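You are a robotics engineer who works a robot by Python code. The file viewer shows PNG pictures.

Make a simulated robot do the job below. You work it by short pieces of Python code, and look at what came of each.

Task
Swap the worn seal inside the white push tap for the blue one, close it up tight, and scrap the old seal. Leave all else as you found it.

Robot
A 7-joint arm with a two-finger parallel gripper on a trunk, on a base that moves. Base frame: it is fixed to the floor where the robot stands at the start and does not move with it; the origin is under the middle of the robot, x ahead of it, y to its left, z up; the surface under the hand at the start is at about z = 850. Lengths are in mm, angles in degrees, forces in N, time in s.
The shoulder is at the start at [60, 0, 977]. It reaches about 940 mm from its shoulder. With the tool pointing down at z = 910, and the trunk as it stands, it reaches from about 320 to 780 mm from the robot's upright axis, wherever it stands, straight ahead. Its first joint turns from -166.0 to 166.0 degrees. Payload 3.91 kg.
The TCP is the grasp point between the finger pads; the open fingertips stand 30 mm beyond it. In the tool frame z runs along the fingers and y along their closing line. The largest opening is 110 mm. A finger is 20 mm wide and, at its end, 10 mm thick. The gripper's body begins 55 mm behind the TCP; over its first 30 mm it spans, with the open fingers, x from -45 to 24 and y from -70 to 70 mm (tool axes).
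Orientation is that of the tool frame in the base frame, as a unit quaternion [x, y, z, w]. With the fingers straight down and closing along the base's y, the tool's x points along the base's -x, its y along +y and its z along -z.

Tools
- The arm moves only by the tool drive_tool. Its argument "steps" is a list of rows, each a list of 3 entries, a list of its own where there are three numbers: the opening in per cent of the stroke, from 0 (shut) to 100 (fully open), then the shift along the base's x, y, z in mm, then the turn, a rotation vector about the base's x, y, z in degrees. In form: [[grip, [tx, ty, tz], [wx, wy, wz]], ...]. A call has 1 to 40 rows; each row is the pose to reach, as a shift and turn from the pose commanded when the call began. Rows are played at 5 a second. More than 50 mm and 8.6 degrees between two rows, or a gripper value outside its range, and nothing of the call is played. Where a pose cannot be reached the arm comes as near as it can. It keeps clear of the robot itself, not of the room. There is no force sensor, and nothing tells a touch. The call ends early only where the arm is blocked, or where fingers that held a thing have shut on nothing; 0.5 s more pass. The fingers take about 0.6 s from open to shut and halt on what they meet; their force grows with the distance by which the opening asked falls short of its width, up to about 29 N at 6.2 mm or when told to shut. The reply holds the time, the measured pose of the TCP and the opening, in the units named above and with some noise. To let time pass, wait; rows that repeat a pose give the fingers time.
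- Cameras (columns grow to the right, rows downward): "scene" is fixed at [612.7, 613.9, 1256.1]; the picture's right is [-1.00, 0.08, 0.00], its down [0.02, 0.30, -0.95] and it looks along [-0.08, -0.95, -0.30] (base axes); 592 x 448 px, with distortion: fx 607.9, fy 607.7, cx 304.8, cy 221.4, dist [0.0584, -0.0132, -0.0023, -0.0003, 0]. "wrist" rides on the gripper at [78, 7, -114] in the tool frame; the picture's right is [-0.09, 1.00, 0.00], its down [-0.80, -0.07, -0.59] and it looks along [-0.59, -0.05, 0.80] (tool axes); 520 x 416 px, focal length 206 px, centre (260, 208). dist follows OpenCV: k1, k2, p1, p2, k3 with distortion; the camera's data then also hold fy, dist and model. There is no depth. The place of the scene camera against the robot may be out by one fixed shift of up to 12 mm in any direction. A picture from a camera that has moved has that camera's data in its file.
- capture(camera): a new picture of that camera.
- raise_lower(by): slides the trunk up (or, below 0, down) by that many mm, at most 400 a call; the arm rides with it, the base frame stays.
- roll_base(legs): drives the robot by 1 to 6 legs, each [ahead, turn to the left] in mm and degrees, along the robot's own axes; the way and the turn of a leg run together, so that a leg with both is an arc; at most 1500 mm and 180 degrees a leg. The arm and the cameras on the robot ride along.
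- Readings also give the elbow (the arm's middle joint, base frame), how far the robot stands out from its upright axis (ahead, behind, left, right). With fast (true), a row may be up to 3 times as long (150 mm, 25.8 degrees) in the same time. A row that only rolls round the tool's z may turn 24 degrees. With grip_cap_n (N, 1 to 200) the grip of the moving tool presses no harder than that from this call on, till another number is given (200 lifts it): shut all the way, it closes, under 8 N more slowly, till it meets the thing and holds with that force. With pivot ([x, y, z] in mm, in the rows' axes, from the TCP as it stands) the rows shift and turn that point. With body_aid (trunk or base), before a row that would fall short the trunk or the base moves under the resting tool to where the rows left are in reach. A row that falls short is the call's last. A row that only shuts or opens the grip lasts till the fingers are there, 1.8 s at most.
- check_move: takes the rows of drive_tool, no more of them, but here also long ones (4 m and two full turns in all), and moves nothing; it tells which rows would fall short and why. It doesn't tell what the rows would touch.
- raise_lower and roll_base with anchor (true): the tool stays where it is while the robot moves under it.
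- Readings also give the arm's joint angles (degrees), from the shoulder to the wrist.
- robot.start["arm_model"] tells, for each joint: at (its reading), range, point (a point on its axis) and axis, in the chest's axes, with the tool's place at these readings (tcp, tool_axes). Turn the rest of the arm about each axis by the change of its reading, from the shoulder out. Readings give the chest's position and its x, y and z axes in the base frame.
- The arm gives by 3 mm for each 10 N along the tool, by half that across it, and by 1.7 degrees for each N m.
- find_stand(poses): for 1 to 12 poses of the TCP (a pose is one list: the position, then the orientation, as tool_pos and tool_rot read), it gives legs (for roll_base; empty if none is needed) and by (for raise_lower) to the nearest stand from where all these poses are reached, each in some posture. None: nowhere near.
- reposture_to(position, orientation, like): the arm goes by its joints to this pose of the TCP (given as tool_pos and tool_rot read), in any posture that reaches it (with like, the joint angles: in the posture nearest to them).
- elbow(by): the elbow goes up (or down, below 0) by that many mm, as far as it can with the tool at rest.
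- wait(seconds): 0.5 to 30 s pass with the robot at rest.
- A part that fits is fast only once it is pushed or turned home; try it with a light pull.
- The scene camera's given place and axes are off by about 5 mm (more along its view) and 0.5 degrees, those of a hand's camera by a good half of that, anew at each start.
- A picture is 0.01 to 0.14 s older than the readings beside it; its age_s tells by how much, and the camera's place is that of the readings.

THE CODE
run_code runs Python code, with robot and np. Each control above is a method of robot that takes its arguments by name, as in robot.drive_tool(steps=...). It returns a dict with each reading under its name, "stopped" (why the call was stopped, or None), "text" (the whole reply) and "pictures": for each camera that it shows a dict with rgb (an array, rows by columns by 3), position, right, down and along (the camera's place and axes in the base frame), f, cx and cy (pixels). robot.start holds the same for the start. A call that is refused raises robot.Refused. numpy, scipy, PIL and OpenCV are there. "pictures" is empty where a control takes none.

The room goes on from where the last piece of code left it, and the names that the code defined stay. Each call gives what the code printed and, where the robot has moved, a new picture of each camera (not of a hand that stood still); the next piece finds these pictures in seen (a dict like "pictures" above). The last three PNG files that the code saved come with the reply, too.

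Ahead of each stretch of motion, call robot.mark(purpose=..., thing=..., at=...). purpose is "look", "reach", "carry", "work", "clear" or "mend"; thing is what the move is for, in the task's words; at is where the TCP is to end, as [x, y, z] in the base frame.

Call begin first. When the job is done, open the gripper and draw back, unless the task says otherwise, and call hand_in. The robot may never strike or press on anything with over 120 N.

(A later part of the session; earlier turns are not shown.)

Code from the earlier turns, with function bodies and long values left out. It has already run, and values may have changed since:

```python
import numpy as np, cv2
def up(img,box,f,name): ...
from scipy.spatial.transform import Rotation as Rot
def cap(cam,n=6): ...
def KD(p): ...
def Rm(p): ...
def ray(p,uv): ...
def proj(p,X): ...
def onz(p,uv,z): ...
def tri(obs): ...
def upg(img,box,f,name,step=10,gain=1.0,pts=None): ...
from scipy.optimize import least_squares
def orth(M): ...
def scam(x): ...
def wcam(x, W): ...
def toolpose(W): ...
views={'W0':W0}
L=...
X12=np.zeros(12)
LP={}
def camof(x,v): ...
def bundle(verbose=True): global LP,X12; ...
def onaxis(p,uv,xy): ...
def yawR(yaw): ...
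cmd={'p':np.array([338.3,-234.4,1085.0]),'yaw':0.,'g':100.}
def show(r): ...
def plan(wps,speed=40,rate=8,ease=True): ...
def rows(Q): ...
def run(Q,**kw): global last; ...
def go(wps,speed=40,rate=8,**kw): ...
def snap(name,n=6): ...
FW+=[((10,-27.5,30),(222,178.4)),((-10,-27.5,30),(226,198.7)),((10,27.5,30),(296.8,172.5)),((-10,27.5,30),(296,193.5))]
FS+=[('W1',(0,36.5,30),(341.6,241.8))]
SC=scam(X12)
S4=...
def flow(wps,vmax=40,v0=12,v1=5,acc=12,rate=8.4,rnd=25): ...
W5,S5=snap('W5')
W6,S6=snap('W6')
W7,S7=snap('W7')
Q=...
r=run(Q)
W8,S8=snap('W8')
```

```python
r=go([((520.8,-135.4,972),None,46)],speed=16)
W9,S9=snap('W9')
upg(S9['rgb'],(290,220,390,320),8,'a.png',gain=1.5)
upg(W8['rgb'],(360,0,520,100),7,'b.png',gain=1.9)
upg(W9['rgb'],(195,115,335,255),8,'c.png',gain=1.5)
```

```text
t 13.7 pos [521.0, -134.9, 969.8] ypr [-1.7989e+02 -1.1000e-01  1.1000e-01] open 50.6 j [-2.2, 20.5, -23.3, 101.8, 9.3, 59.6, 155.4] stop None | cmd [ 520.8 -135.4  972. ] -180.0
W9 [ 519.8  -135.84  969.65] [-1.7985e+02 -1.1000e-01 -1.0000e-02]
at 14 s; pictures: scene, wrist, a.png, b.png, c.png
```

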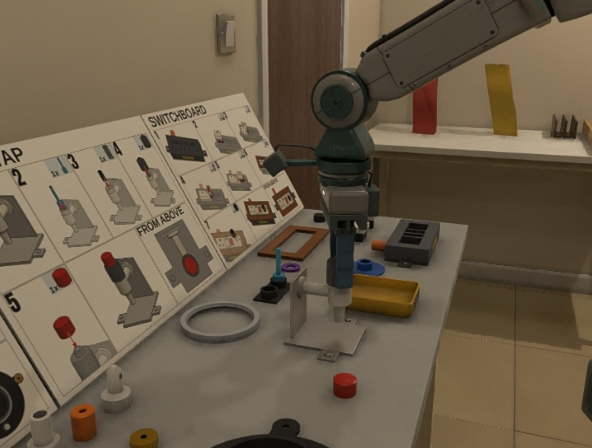

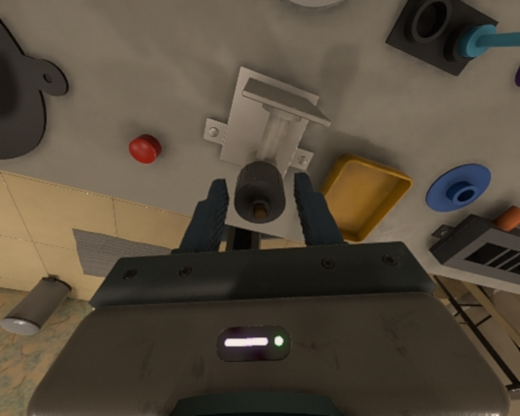

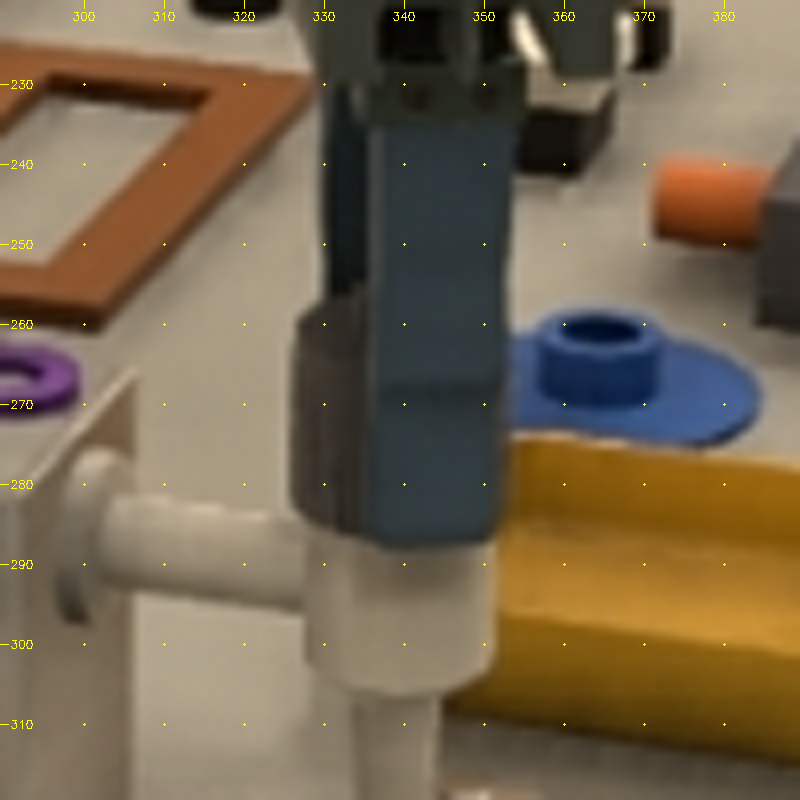

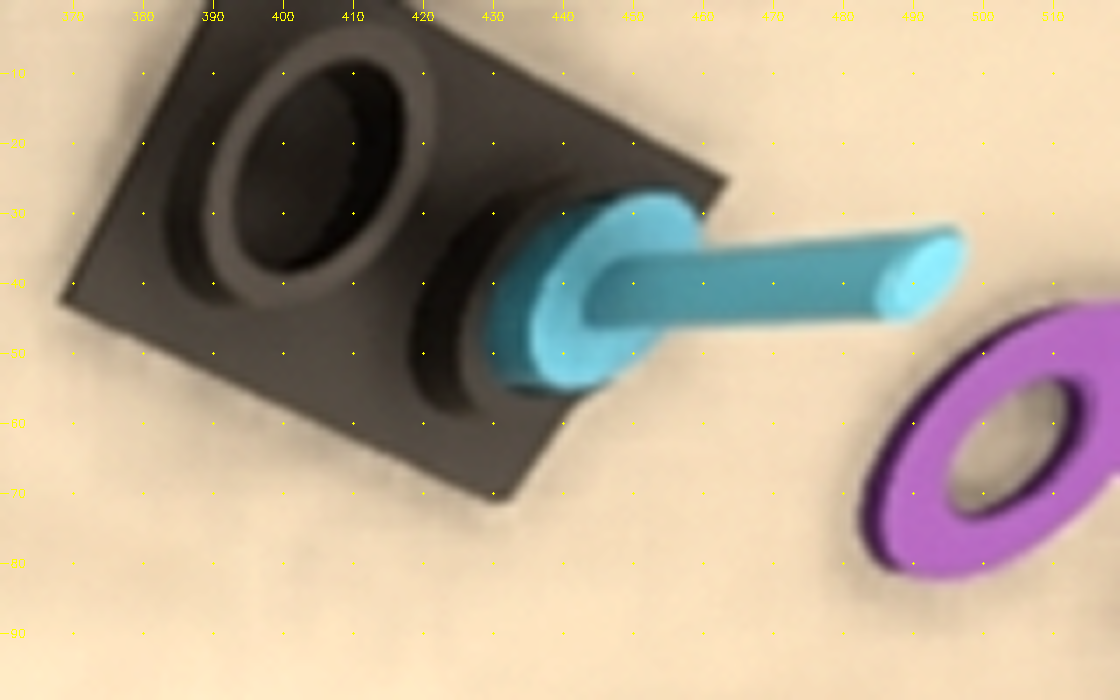

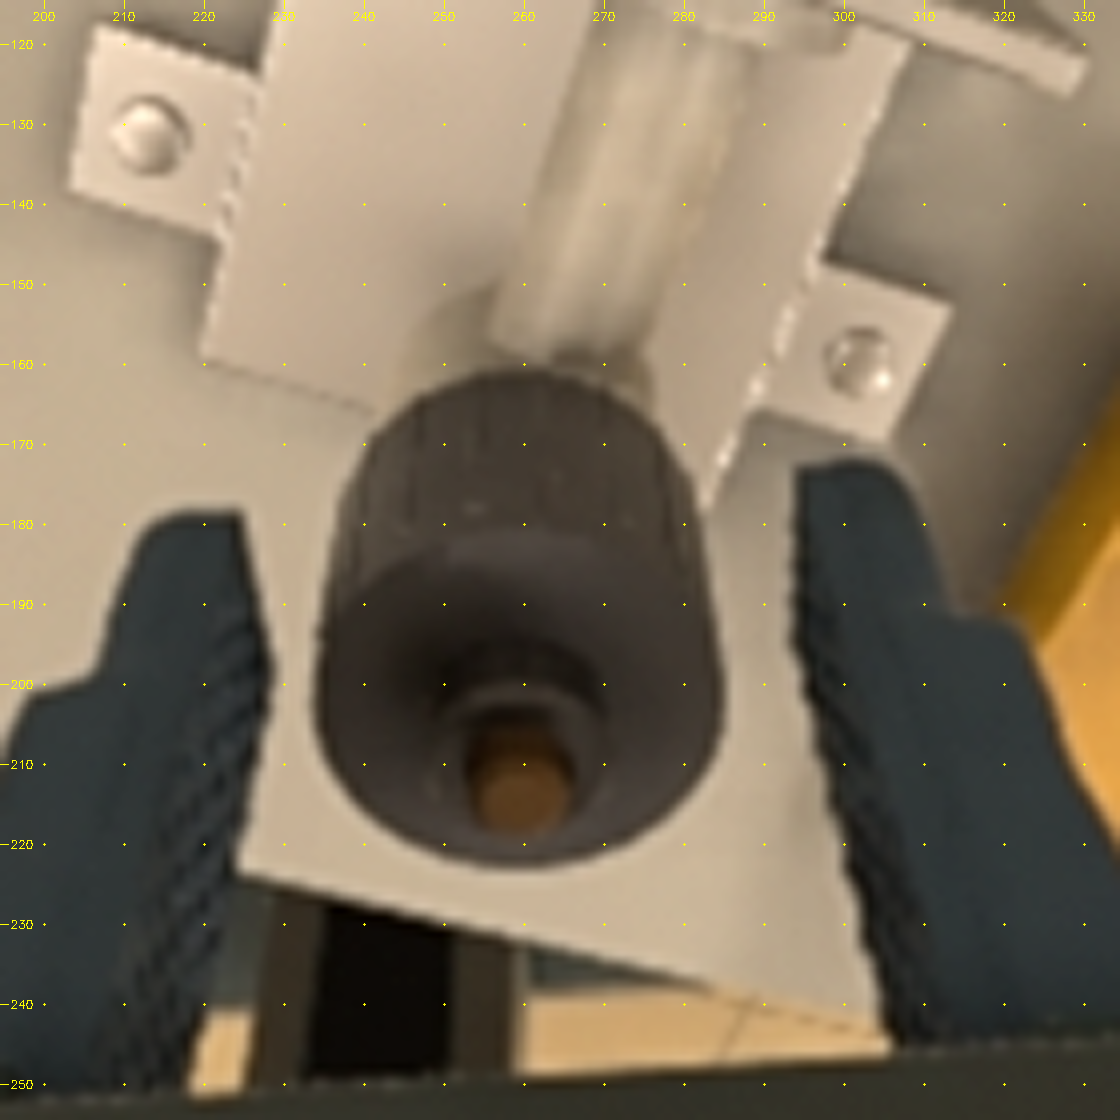

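```python
L['screwR'].update(W2=(216.9,129.5),W8=(298,147.3),W9=(301.8,159.7),W4=(220.7,123.5))
L['screwL'].update(W2=(300.4,146),W8=(219.2,121.8),W9=(213.3,131.5),W4=(296.5,138.5))
L['holderFL']['W8']=(368.8,42.6);L['holderFR']['W8']=(432,71.8)
L['stemtop']['W8']=(491,38.8);L['sealtop']['W8']=(447.3,41.2)
L['plateFL'].update(W2=(297.8,119.3),W8=(224.8,147.4),W9=(219.3,159.3))
L['btn']['W2']=(260.3,194.3)
L['wallL']['W2']=(276.6,221.2)
L['oldtop']={'S':(340.2,252.3),'W8':(260.1,184.3),'W9':(259.4,214.6)}
L['sock']={'S':(268.6,288.1),'W8':(405.3,23.4),'W1':(188,205)}
L['earLa']={'W1':(306,130.5),'W2':(310.3,138.3),'W8':(210.2,128),'W9':(202.8,138),'S':(334.3,360.4)}
L['earLb']={'W1':(300.8,146.2),'W2':(304.3,155.7),'W8':(213.6,109),'W9':(206.5,117.5),'S':(316.7,357.3)}
L['earRa']={'W1':(215.3,111.2),'W2':(209.3,118),'W8':(301,156.8),'W9':(305.2,169.9)}
L['earRb']={'W1':(214.6,129.2),'W2':(209,137),'W8':(308,141),'W9':(313.5,152.8)}
FS+=[('W2',(0,29.5,30),(340.1,265.8)),('W4',(0,22.3,30),(341.2,241.9)),('W8',(0,-35.8,30),(344.9,261)),('W9',(0,-34.3,30),(343.2,288)),
     ('W5',(10,18,30),(328.3,391.2)),('W5',(10,-18,30),(361,391.8))]
VP={}
def wcam2(x,v,dp=None):
    W=views[v]
    if dp is None: dp=VP.get(v,np.zeros(6))
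    T,Rt=toolpose(W);dR=Rot.from_rotvec(np.radians(dp[3:])).as_matrix()
    W2_={k:W[k] for k in('f','cx','cy')}
    W2_['position']=T+dp[:3]+dR@(W['position']-T);W2_['right'],W2_['down'],W2_['along']=Rm(W)@dR.T
    p=wcam(x,W2_);p['T']=T+dp[:3];p['Rt']=dR@Rt;return p
def bundle(verbose=True):
    global X12,LP,VP
    names=list(L);vs=sorted({v for n in L for v in L[n] if v!='S'}|{f[0] for f in FS})
    c0={v:wcam2(X12,v) for v in vs};c0['S']=scam(X12)
    p0=np.concatenate([X12]+[VP.get(v,np.zeros(6)) for v in vs]+[tri([(c0[v],uv) for v,uv in L[n].items()])[0] for n in names])
    o=12+6*len(vs)
    def res(x,show=False):
        cams={v:wcam2(x,v,x[12+6*i:18+6*i]) for i,v in enumerate(vs)};cams['S']=scam(x)
        r=[x[:3]/9,x[3:6]/.5,x[6:9]/3,x[9:12]/.3,(x[12:o].reshape(-1,6)/[.6,.6,.6,.1,.1,.1]).ravel()]
        for i,n in enumerate(names):
            X=x[o+3*i:o+3+3*i]
            e=[(proj(cams[v],X)[0]-uv) for v,uv in L[n].items()]
            r+=[a/.3 for a in e]
            if show: print(n,X.round(1),np.abs(e).max().round(1))
        c=cams['W0']
        for t,uv in FW:
            e=proj(c,c['T']+c['Rt']@np.array(t))[0]-uv; r.append(e/1.5)
            if show: print('FW',e.round(1),end=' ')
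        for v,t,uv in FS:
            c=cams[v]; e=proj(cams['S'],c['T']+c['Rt']@np.array(t))[0]-uv; r.append(e/.35)
            if show: print('FS',v,e.round(1),end=' ')
        return np.concatenate(r)
    s=least_squares(res,p0,loss='soft_l1',f_scale=2,x_scale='jac',max_nfev=15)
    X12=s.x[:12];LP={n:s.x[o+3*i:o+3+3*i] for i,n in enumerate(names)};VP={v:s.x[12+6*i:18+6*i] for i,v in enumerate(vs)}
    if verbose: res(s.x,True)
    print();print(X12.round(2))
    for v in vs: print(v,VP[v].round(2),wcam2(X12,v)['T'].round(1))
def proj(p,X):
    X=np.atleast_2d(X).astype(float);Xc=(X-p['position'])@Rm(p).T
    x=Xc[:,0]/Xc[:,2];y=Xc[:,1]/Xc[:,2]
    if 'dist' in p:
        k1,k2,p1,p2,k3=p['dist'];r2=x*x+y*y;f=1+k1*r2+k2*r2*r2
        x,y=x*f+2*p1*x*y+p2*(r2+2*x*x),y*f+p1*(r2+2*y*y)+2*p2*x*y
    return np.c_[x*p['f']+p['cx'],y*p.get('fy',p['f'])+p['cy']]
bundle();SC=scam(X12)
```

```text
screwR [ 500.6 -183.4  854.1] 0.5
screwL [541.1 -87.6 854. ] 0.2
plateFR [ 478.5 -160.1  854. ] 0.3
holderFL [ 601.8 -251.5  853.2] 0.2
purple [ 571.8 -396.2  855.2] 0.1
sbscrew [ 365.8 -398.1  855.2] 0.0
sbA [ 325.1 -392.7  882.4] 0.0
sbB [ 397.9 -426.2  879.6] 0.2
sbC [ 259.9 -547.   883.3] 0.1
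sbD [ 331.6 -578.7  882.7] 0.1
frame [ 478.7 -591.5  859. ] 0.0
h1 [ 442.8 -557.3  882.7] 0.0
h2 [ 425.8 -539.9  883.2] 0.1
h3 [ 418.8 -555.8  883.6] 0.1
plateFL [509.  -87.5 853.7] 0.3
stemtop [ 596.1 -314.   919.5] 0.1
sealtop [ 596.3 -314.4  873.9] 0.3
btn [ 520.4 -134.6  981.5] 0.3
nut [744.8  75.3 863.4] 0.1
ear [602.   56.7 853.8] 0.0
hub [624.  161.2 869.1] 0.0
wallL [ 585.8 -130.2  938. ] 0.4
wallR [ 562.3 -183.8  938.9] 0.0
frameC [ 630.5 -465.6  857. ] 0.2
frameD [ 548.6 -429.   857.5] 0.0
holderFR [ 570.8 -323.4  854.1] 0.2
oldtop [ 520.5 -135.9  975.9] 0.2
sock [ 612.6 -276.9  865.6] 0.4
earLa [534.5 -74.3 852.6] 0.5
earLb [555.4 -83.4 852.7] 0.2
earRa [ 486.3 -188.1  852.4] 0.2
earRb [ 507.4 -196.4  852.7] 0.1
FW [ 1.1 -0.3] FW [ 1.3 -0.1] FW [-2. -1.] FW [-2.2  0.5] FW [ 0.3 -1. ] FW [1.1 0.3] FW [-2.1 -0.8] FW [-1.6  0.6] FS W0 [ 0.3 -0.2] FS W0 [-0.8 -0.1] FS W0 [-0.1 -0.2] FS W1 [-0.  -0.2] FS W2 [0.1 0.1] FS W4 [ 0.  -0.1] FS W8 [-0.1 -0.1] FS W9 [0.3 0. ] FS W5 [0.6 0.1] FS W5 [-0.7  0.3] 
[14.82 -7.44 -5.16 -0.26  0.35  0.21  0.64 -6.16  0.14  0.45  0.09  0.06]
W0 [-0.47  0.14 -0.36 -0.02 -0.09  0.03] [ 338.  -234.  1083.8]
W1 [ 0.22  0.06  0.18 -0.05  0.04  0.08] [ 520.2 -136.5 1032.9]
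W2 [-0.2   0.08  0.03  0.01  0.04  0.01] [ 521.1 -135.6  998.2]
W4 [-0.    0.72 -0.12  0.05  0.    0.  ] [ 520.4 -135.5 1028. ]
W5 [-0.13 -0.46  1.07 -0.    0.01  0.  ] [530.4  -9.2 885.4]
W8 [-0.02 -0.65 -0.95 -0.    0.01 -0.08] [ 519.9 -135.2 1007.5]
W9 [ 0.59  0.14  0.23 -0.01  0.02 -0.  ] [ 520.4 -135.7  969.9]
at 14 s; pictures: none, as the robot has not moved
```

```python
robot.mark(purpose="work",thing="grey screw cap of the push tap",at=[520.7,-135.5,972])
r=go([(None,None,0)])
W10,S10=snap('W10')
Q=plan([((520.8,-135.4,973.2),-7,0)],rate=16)
try:
    r=run(Q)
except robot.Refused as e:
    print(e); r=run(plan([(None,-7,0)],rate=16))
W11,S11=snap('W11')
upg(np.hstack([S10['rgb'][230:320,305:375],S11['rgb'][230:320,305:375]]),(0,0,140,90),8,'a.png',gain=1.5)
upg(np.hstack([W10['rgb'][145:235,220:300],W11['rgb'][145:235,220:300]]),(0,0,160,90),8,'b.png',gain=2.5)
```

```text
t 14.3 pos [520.9, -134.4, 969.9] ypr [-1.7989e+02 -1.1000e-01  1.1000e-01] open 34.9 j [-2.2, 20.5, -23.2, 101.8, 9.4, 59.6, 155.4] stop None | cmd [ 520.8 -135.4  972. ] -180.0
W10 [ 519.72 -135.28  969.74] [-1.7982e+02 -1.2000e-01  3.0000e-02]
t 17.1 pos [522.8, -135.1, 970.9] ypr [-6.77  0.01 -0.11] open 34.9 j [21.0, 19.3, 5.9, 101.5, -2.4, 59.3, -7.4] stop None | cmd [ 520.8 -135.4  973.2] -7.0
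W11 [ 521.65 -135.26  971.33] [-6.85  0.07 -0.09]
at 17 s; pictures: scene, wrist, a.png, b.png
```

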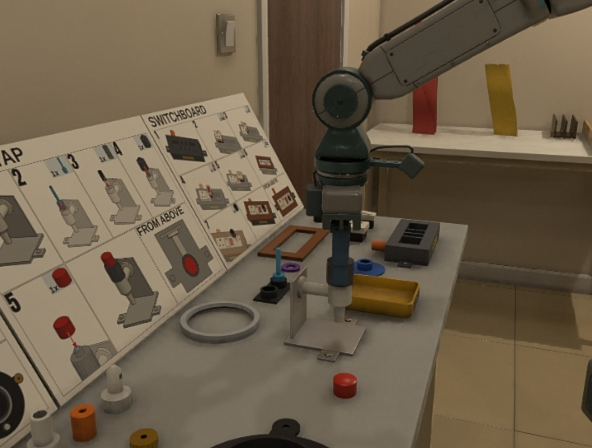

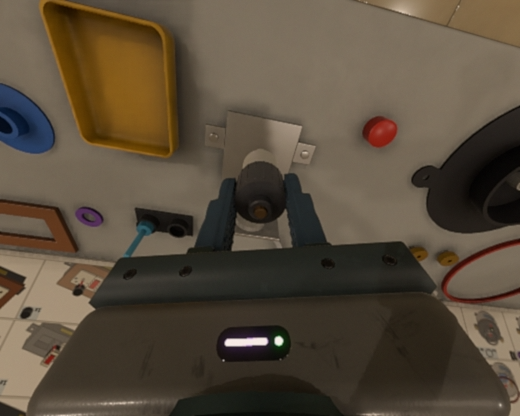

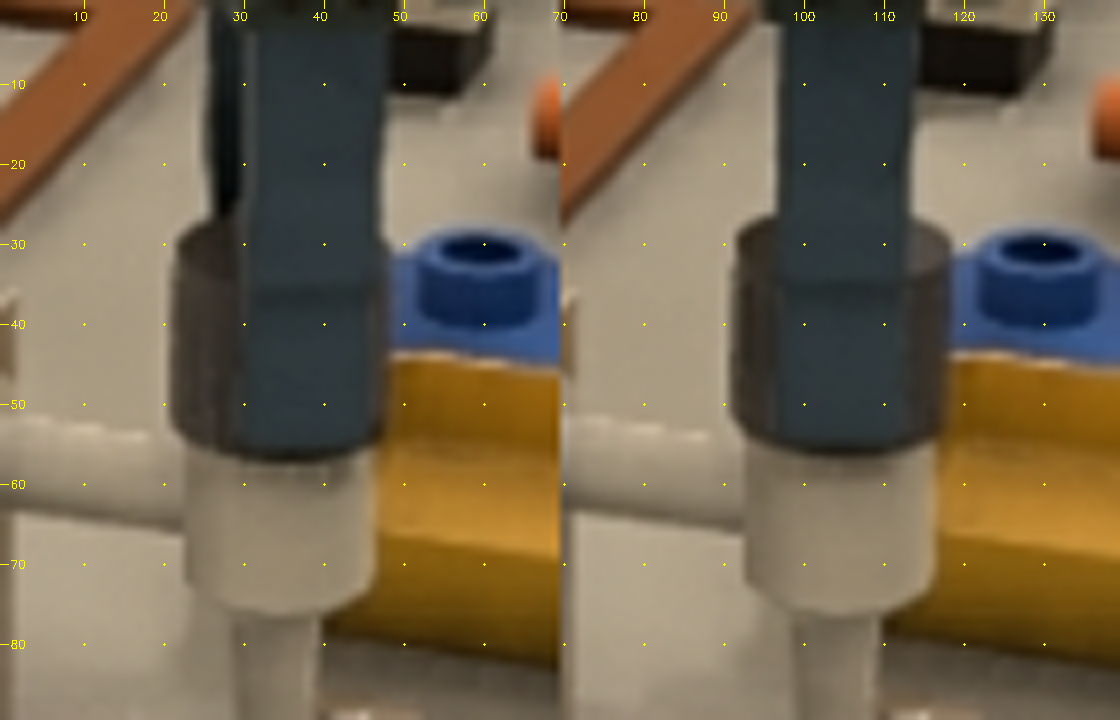

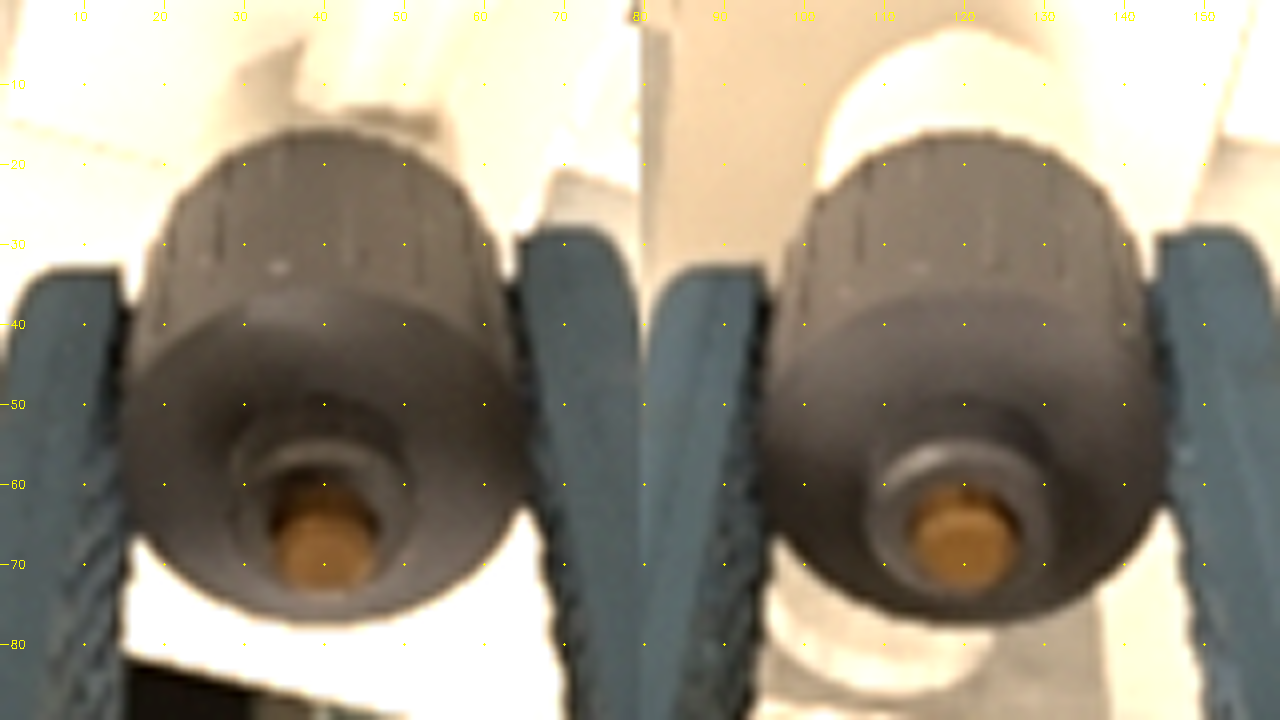

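```python
r=run(plan([((520.8,-135.4,974.8),155,0)],rate=18))
W12,S12=snap('W12')
r=go([((520.8,-135.4,978.3),None,0)],speed=2)
W13,S13=snap('W13')
upg(np.hstack([S['rgb'][230:320,315:365] for S in(S10,S12,S13)]),(0,0,150,90),8,'a.png',gain=1.5)
upg(np.hstack([W12['rgb'][145:235,220:300],W13['rgb'][145:235,220:300]]),(0,0,160,90),8,'b.png',gain=2.5)
```

```text
t 19.5 pos [522.1, -136.0, 972.8] ypr [ 1.5504e+02 -2.0000e-02  1.1000e-01] open 34.9 j [45.9, 22.7, 37.6, 101.6, -15.5, 60.8, -158.0] stop None | cmd [ 520.8 -135.4  974.8] 155.0
W12 [ 519.47 -133.93  972.4 ] [ 1.5517e+02 -3.0000e-02  2.0000e-01]
t 20.2 pos [522.1, -136.0, 972.8] ypr [ 1.5504e+02 -2.0000e-02  1.1000e-01] open 34.9 j [46.0, 22.6, 37.6, 101.7, -15.4, 60.8, -158.0] stop None | cmd [ 520.8 -135.4  978.3] 155.0
W13 [ 519.42 -133.95  972.32] [ 1.552e+02 -1.000e-02  2.000e-01]
at 20 s; pictures: scene, wrist, a.png, b.png
```

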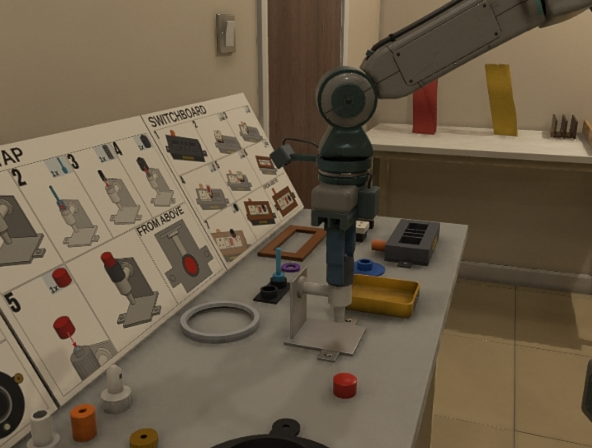

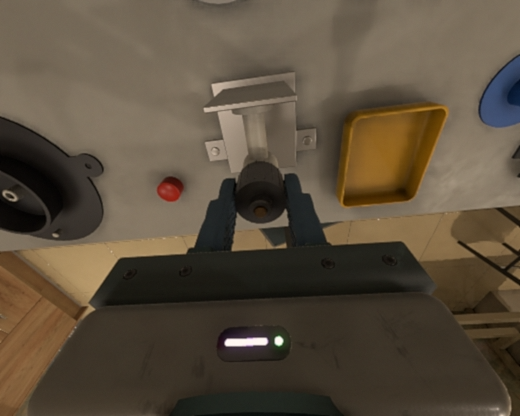

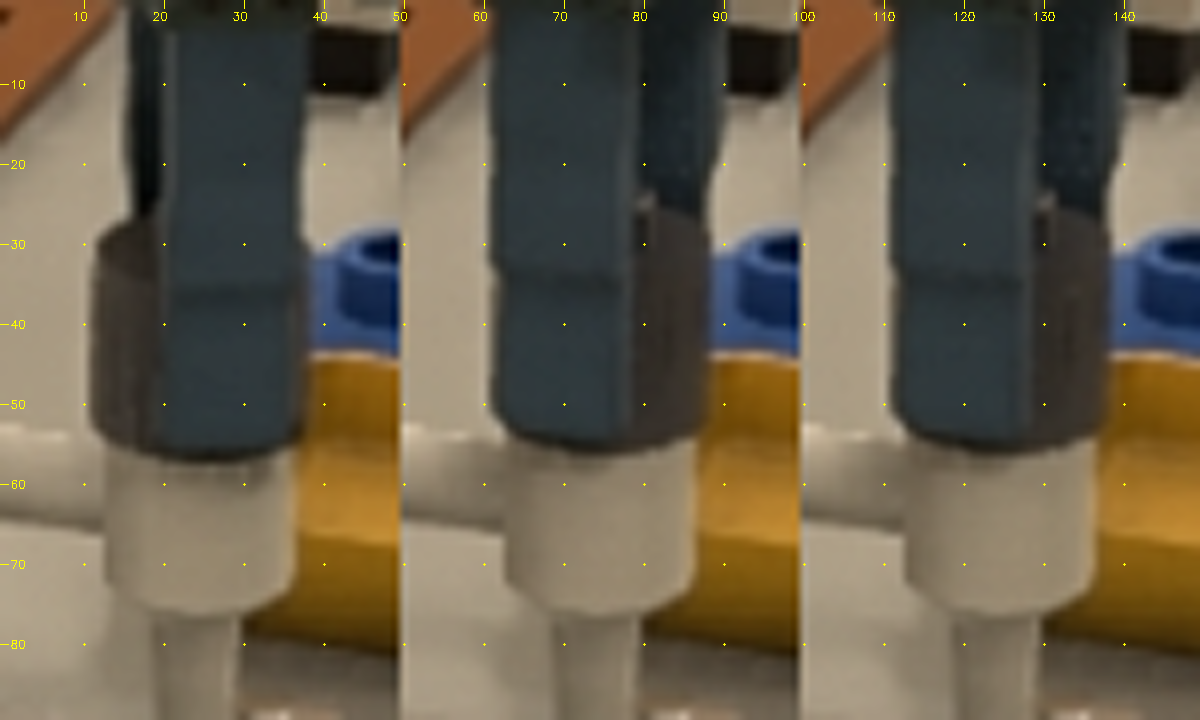

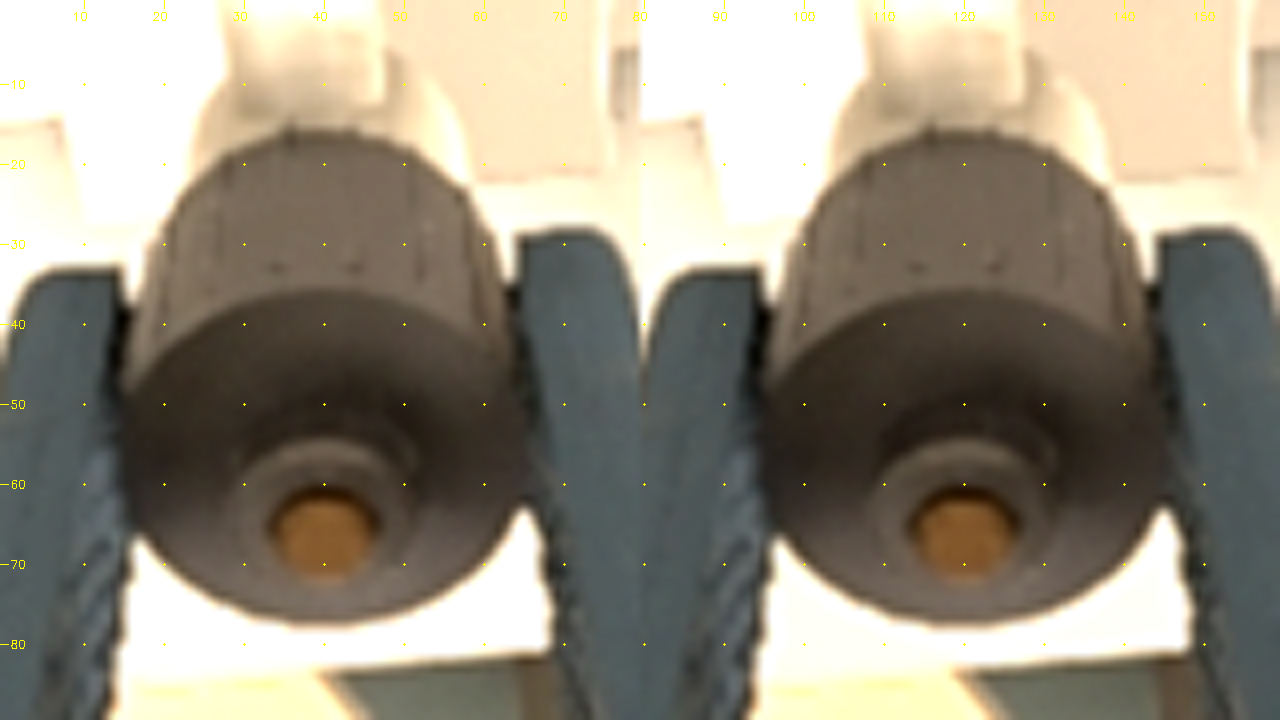

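```python
robot.mark(purpose="work",thing="grey screw cap of the push tap",at=[520.7,-135.5,976])
Q=[[520.8,-135.4,974.8,155,0],[520.8,-135.4,974.8,155,44]]+[[520.8,-135.4,974.8,y,44] for y in np.linspace(155,-180,16)[1:]]
r=run(np.array(Q,float))
W14,S14=snap('W14')
r=go([(None,None,0)])
W15,S15=snap('W15')
Q=[[520.8,-135.4,z,y,0] for y,z in zip(np.linspace(-180,-97,7)[1:],np.linspace(974.8,975.7,7)[1:])]+[[520.8,-135.4,978.5,-92,0]]
r=run(np.array(Q,float))
W16,S16=snap('W16')
upg(np.hstack([S['rgb'][230:320,315:365] for S in(S10,S15,S16)]),(0,0,150,90),8,'a.png',gain=1.5)
upg(np.hstack([W15['rgb'][145:235,220:300],W16['rgb'][145:235,220:300]]),(0,0,160,90),8,'b.png',gain=2.5)
```

```text
t 24.3 pos [521.0, -134.8, 973.7] ypr [-180.      0.      0.23] open 49.5 j [-2.3, 20.5, -23.4, 101.3, 9.4, 60.4, 155.7] stop None | cmd [ 520.8 -135.4  974.8] -180.0
W14 [ 520.6  -134.13  973.48] [179.9    0.26   0.22]
t 25.2 pos [521.2, -134.8, 973.6] ypr [-180.      0.      0.23] open 34.9 j [-2.3, 20.5, -23.3, 101.2, 9.3, 60.3, 155.7] stop None | cmd [ 520.8 -135.4  974.8] -180.0
W15 [ 520.71 -134.11  973.38] [179.87   0.26   0.2 ]
t 27.0 pos [521.3, -134.8, 974.1] ypr [-9.194e+01  3.200e-01  1.000e-02] open 34.9 j [9.6, 19.2, -8.4, 101.2, 3.0, 59.9, 72.9] stop None | cmd [ 520.8 -135.4  978.5] -92.0
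W16 [ 520.61 -134.43  973.94] [-91.87   0.17  -0.15]
at 27 s; pictures: scene, wrist, a.png, b.png
```

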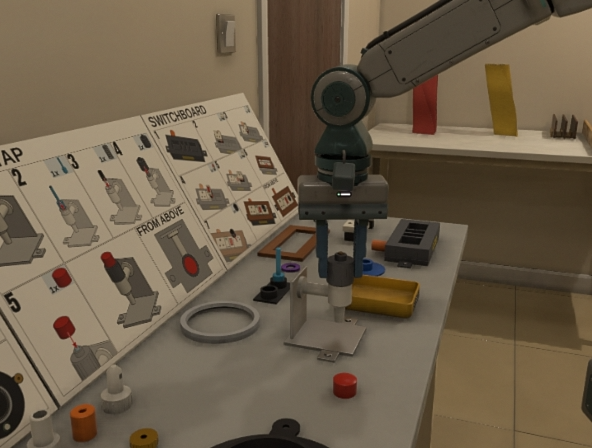

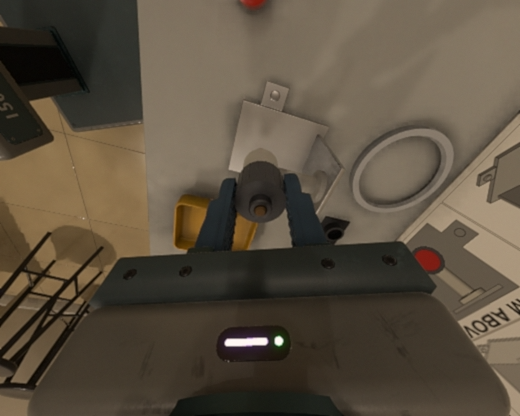

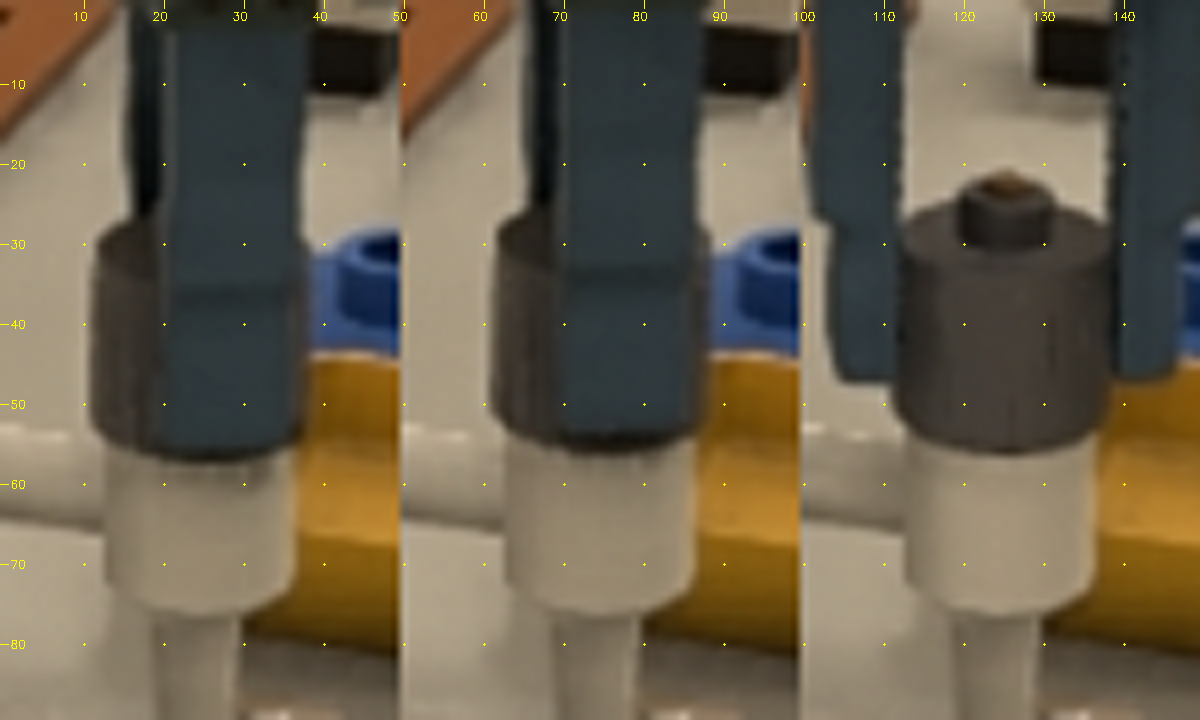

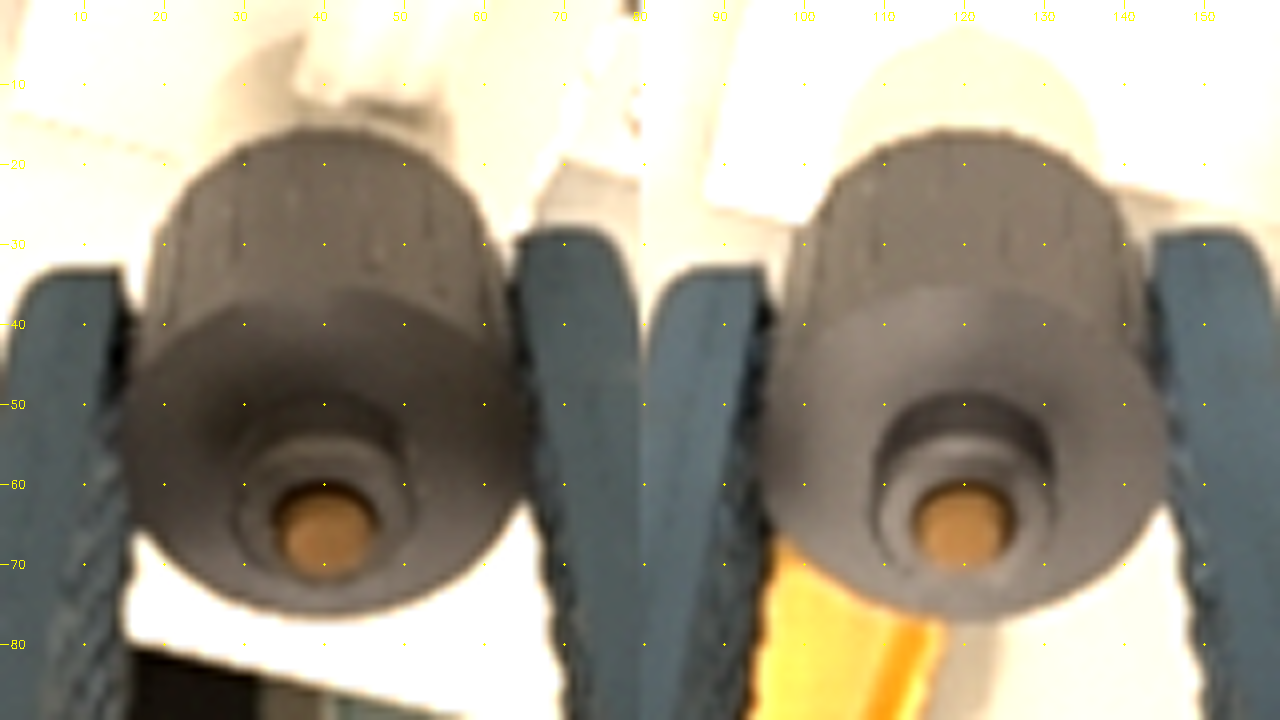

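```python
r=run(plan([((520.8,-135.4,979.1),-7,0)],rate=18))
W17,S17=snap('W17')
if r['tool_pos'][2]<976.3:
    r=run(plan([((520.8,-135.4,979.7),83,0)],rate=18))
    W18,S18=snap('W18')
else: W18,S18=W17,S17
upg(np.hstack([S['rgb'][230:320,315:365] for S in(S16,S17,S18)]),(0,0,150,90),8,'a.png',gain=1.5)
upg(np.hstack([W17['rgb'][145:235,220:300],W18['rgb'][145:235,220:300]]),(0,0,160,90),8,'b.png',gain=2.5)
```

```text
t 28.6 pos [521.6, -133.6, 974.7] ypr [-6.88 -0.11 -0.01] open 34.9 j [20.7, 18.9, 5.4, 101.5, -2.0, 59.5, -7.5] stop None | cmd [ 520.8 -135.4  979.1] -7.0
W17 [ 520.38 -134.82  974.47] [-6.94 -0.21  0.04]
t 30.2 pos [521.5, -133.6, 975.2] ypr [ 8.294e+01 -9.000e-02  8.000e-02] open 34.9 j [34.8, 20.1, 23.0, 101.4, -8.7, 60.2, -91.7] stop None | cmd [ 520.8 -135.4  979.7] 83.0
W18 [ 520.   -134.5   975.14] [ 8.302e+01 -2.000e-02  1.700e-01]
at 30 s; pictures: scene, wrist, a.png, b.png
```

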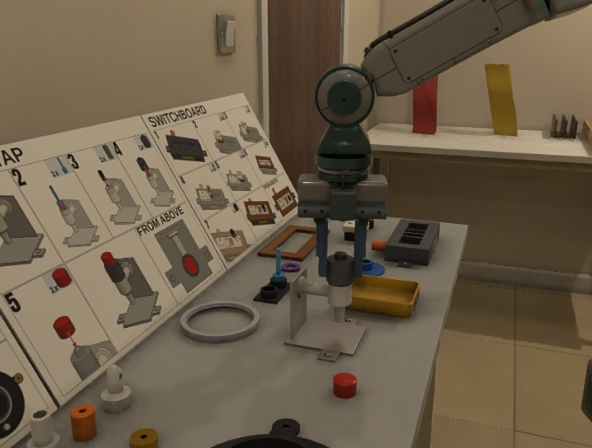

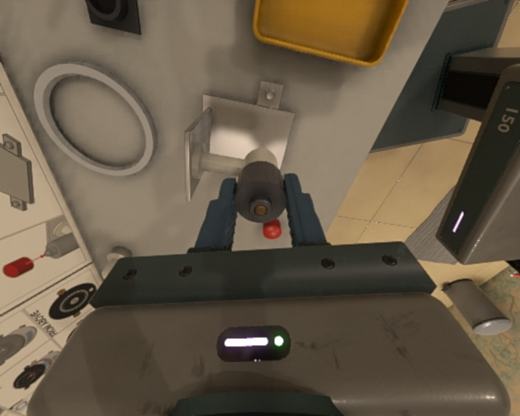

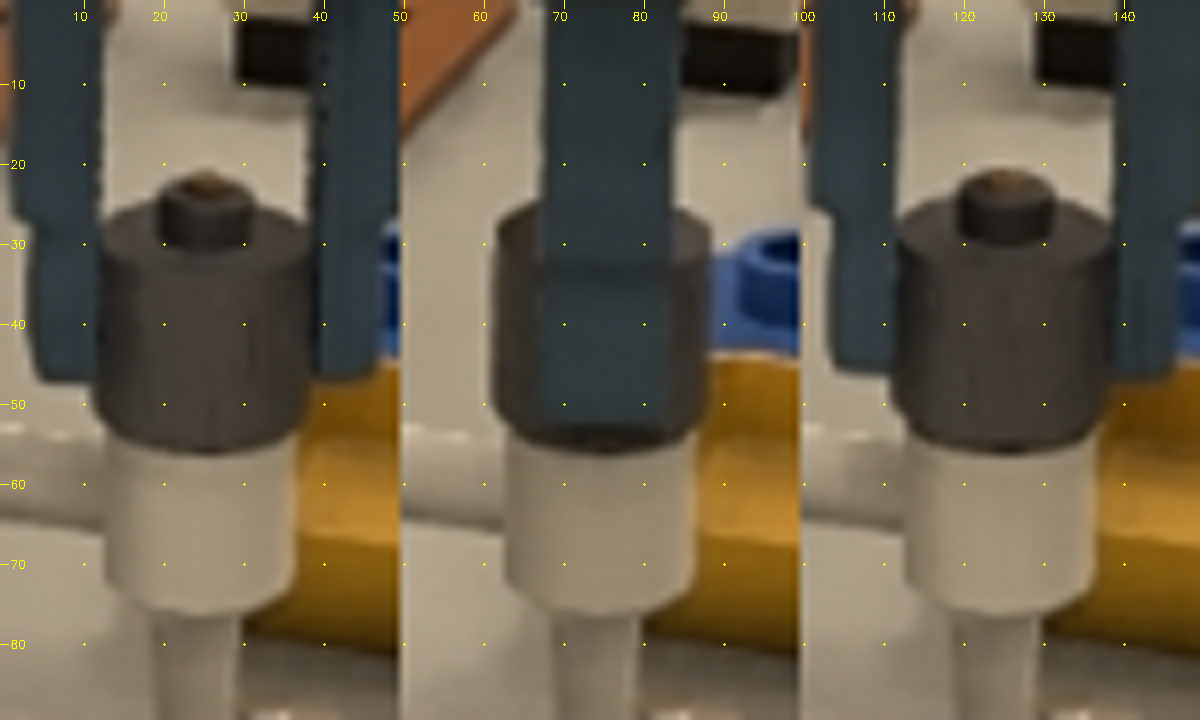

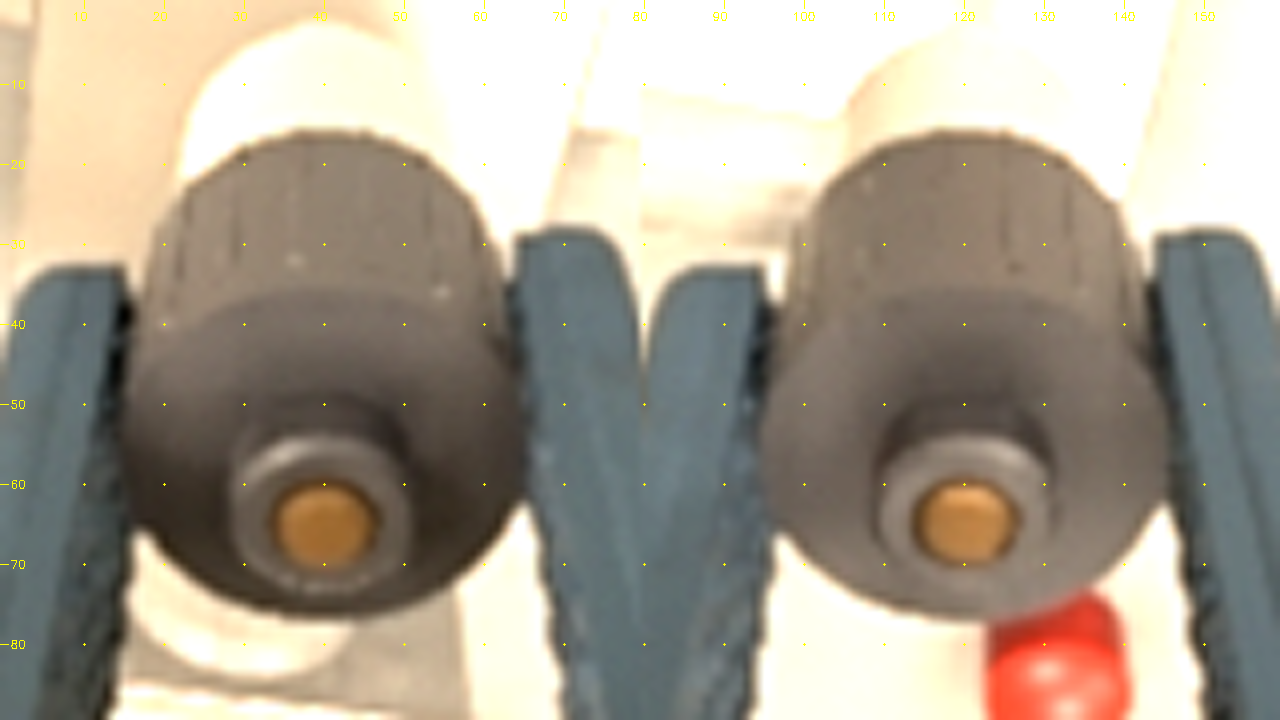

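```python
r=run(plan([((520.8,-135.4,980.3),163,0)],rate=18))
W19,S19=snap('W19')
upg(np.hstack([S['rgb'][230:320,315:365] for S in(S4,S18,S19)]),(0,0,150,90),8,'a.png',gain=2)
upg(np.hstack([W18['rgb'][145:235,220:300],W19['rgb'][145:235,220:300]]),(0,0,160,90),8,'b.png',gain=2.5)
```

```text
t 31.7 pos [522.4, -134.5, 976.3] ypr [1.6309e+02 8.0000e-02 2.4000e-01] open 34.9 j [46.1, 22.6, 37.9, 101.2, -15.4, 61.6, -166.0] stop None | cmd [ 520.8 -135.4  980.3] 163.0
W19 [ 521.36 -133.52  976.62] [1.631e+02 1.400e-01 7.000e-02]
at 32 s; pictures: scene, wrist, a.png, b.png
```

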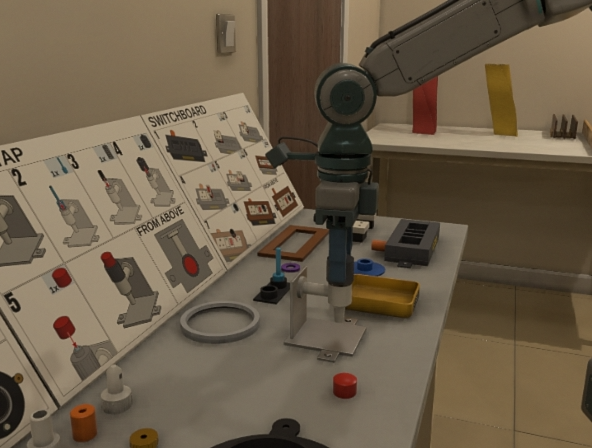

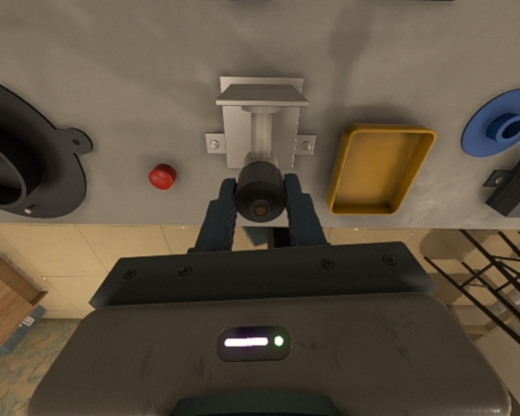

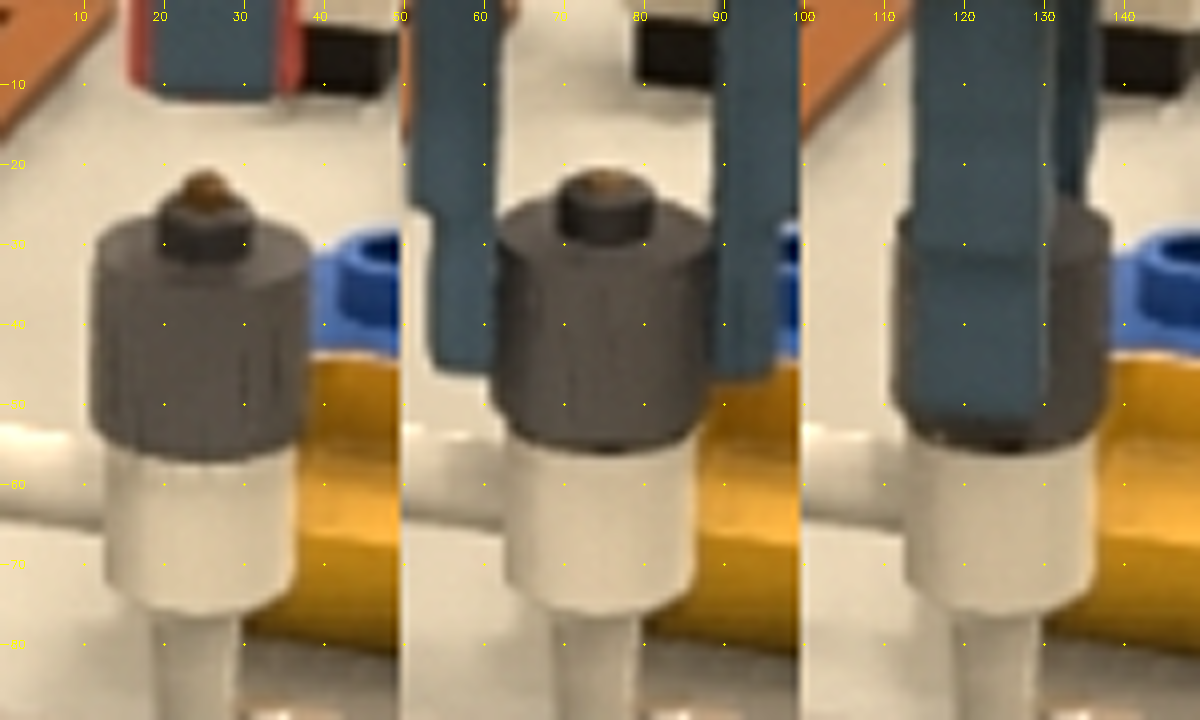

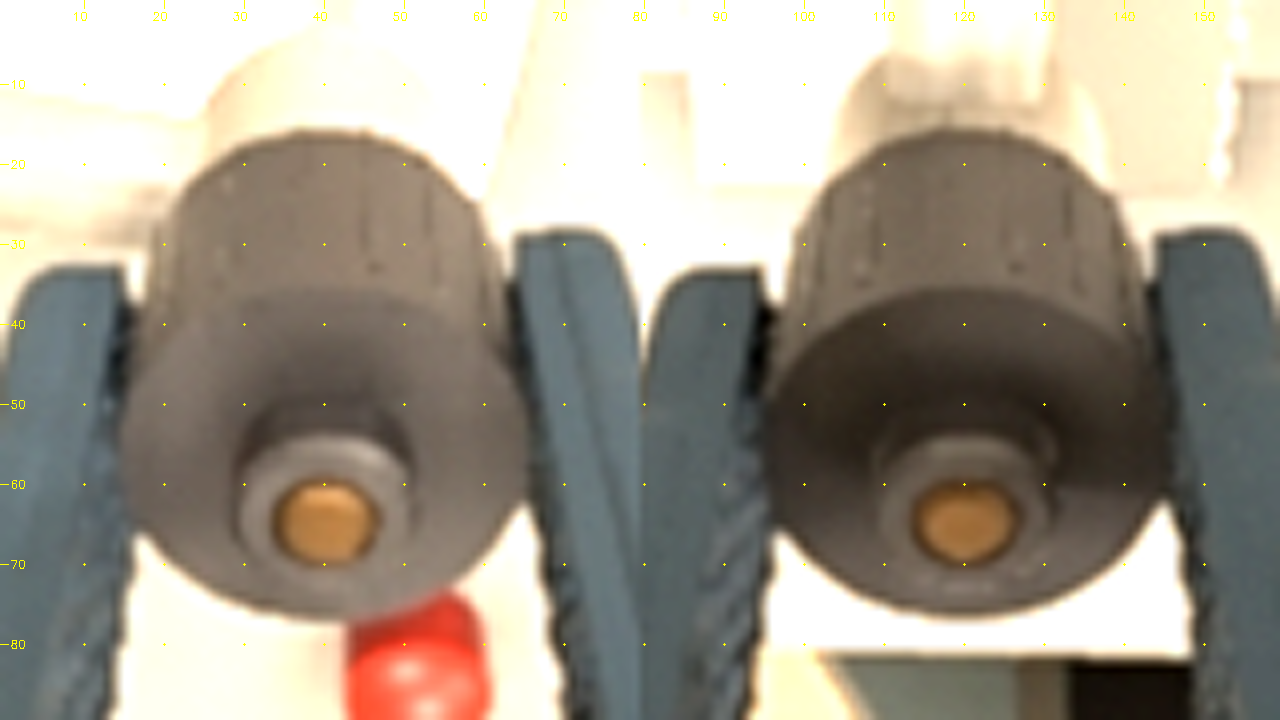

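```python
Q=[[520.8,-135.4,977,163,0],[520.8,-135.4,977,163,44]]+[[520.8,-135.4,976.6,y,44] for y in np.linspace(163,-97,13)[1:]]
r=run(np.array(Q,float))
r=go([(None,None,0)])
W20,S20=snap('W20')
Q=[[520.8,-135.4,z,y,0] for y,z in zip(np.linspace(-97,-7,7)[1:],[977.6,978.6,979.5,980,980.4,980.8])]
r=run(np.array(Q,float))
W21,S21=snap('W21')
upg(np.hstack([S['rgb'][230:320,315:365] for S in(S4,S20,S21)]),(0,0,150,90),8,'a.png',gain=2)
upg(np.hstack([W20['rgb'][145:235,220:300],W21['rgb'][145:235,220:300]]),(0,0,160,90),8,'b.png',gain=2.5)
```

```text
t 35.0 pos [520.3, -135.1, 975.1] ypr [-9.722e+01  1.600e-01  1.000e-02] open 47.8 j [9.1, 19.2, -8.9, 101.2, 3.3, 59.9, 78.0] stop None | cmd [ 520.8 -135.4  976.6] -97.0
t 35.6 pos [520.5, -134.6, 975.2] ypr [-9.722e+01  9.000e-02 -8.000e-02] open 35.0 j [9.1, 19.2, -8.9, 101.2, 3.3, 59.9, 78.1] stop None | cmd [ 520.8 -135.4  976.6] -97.0
W20 [ 519.67 -134.36  973.89] [-9.72e+01  1.40e-01 -4.00e-02]
t 37.2 pos [522.2, -134.0, 977.0] ypr [-6.77 -0.11 -0.12] open 35.0 j [20.9, 18.8, 5.7, 101.4, -2.2, 59.7, -7.6] stop None | cmd [ 520.8 -135.4  980.8] -7.0
W21 [ 521.61 -134.4   975.3 ] [-6.65 -0.13 -0.09]
at 37 s; pictures: scene, wrist, a.png, b.png
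```

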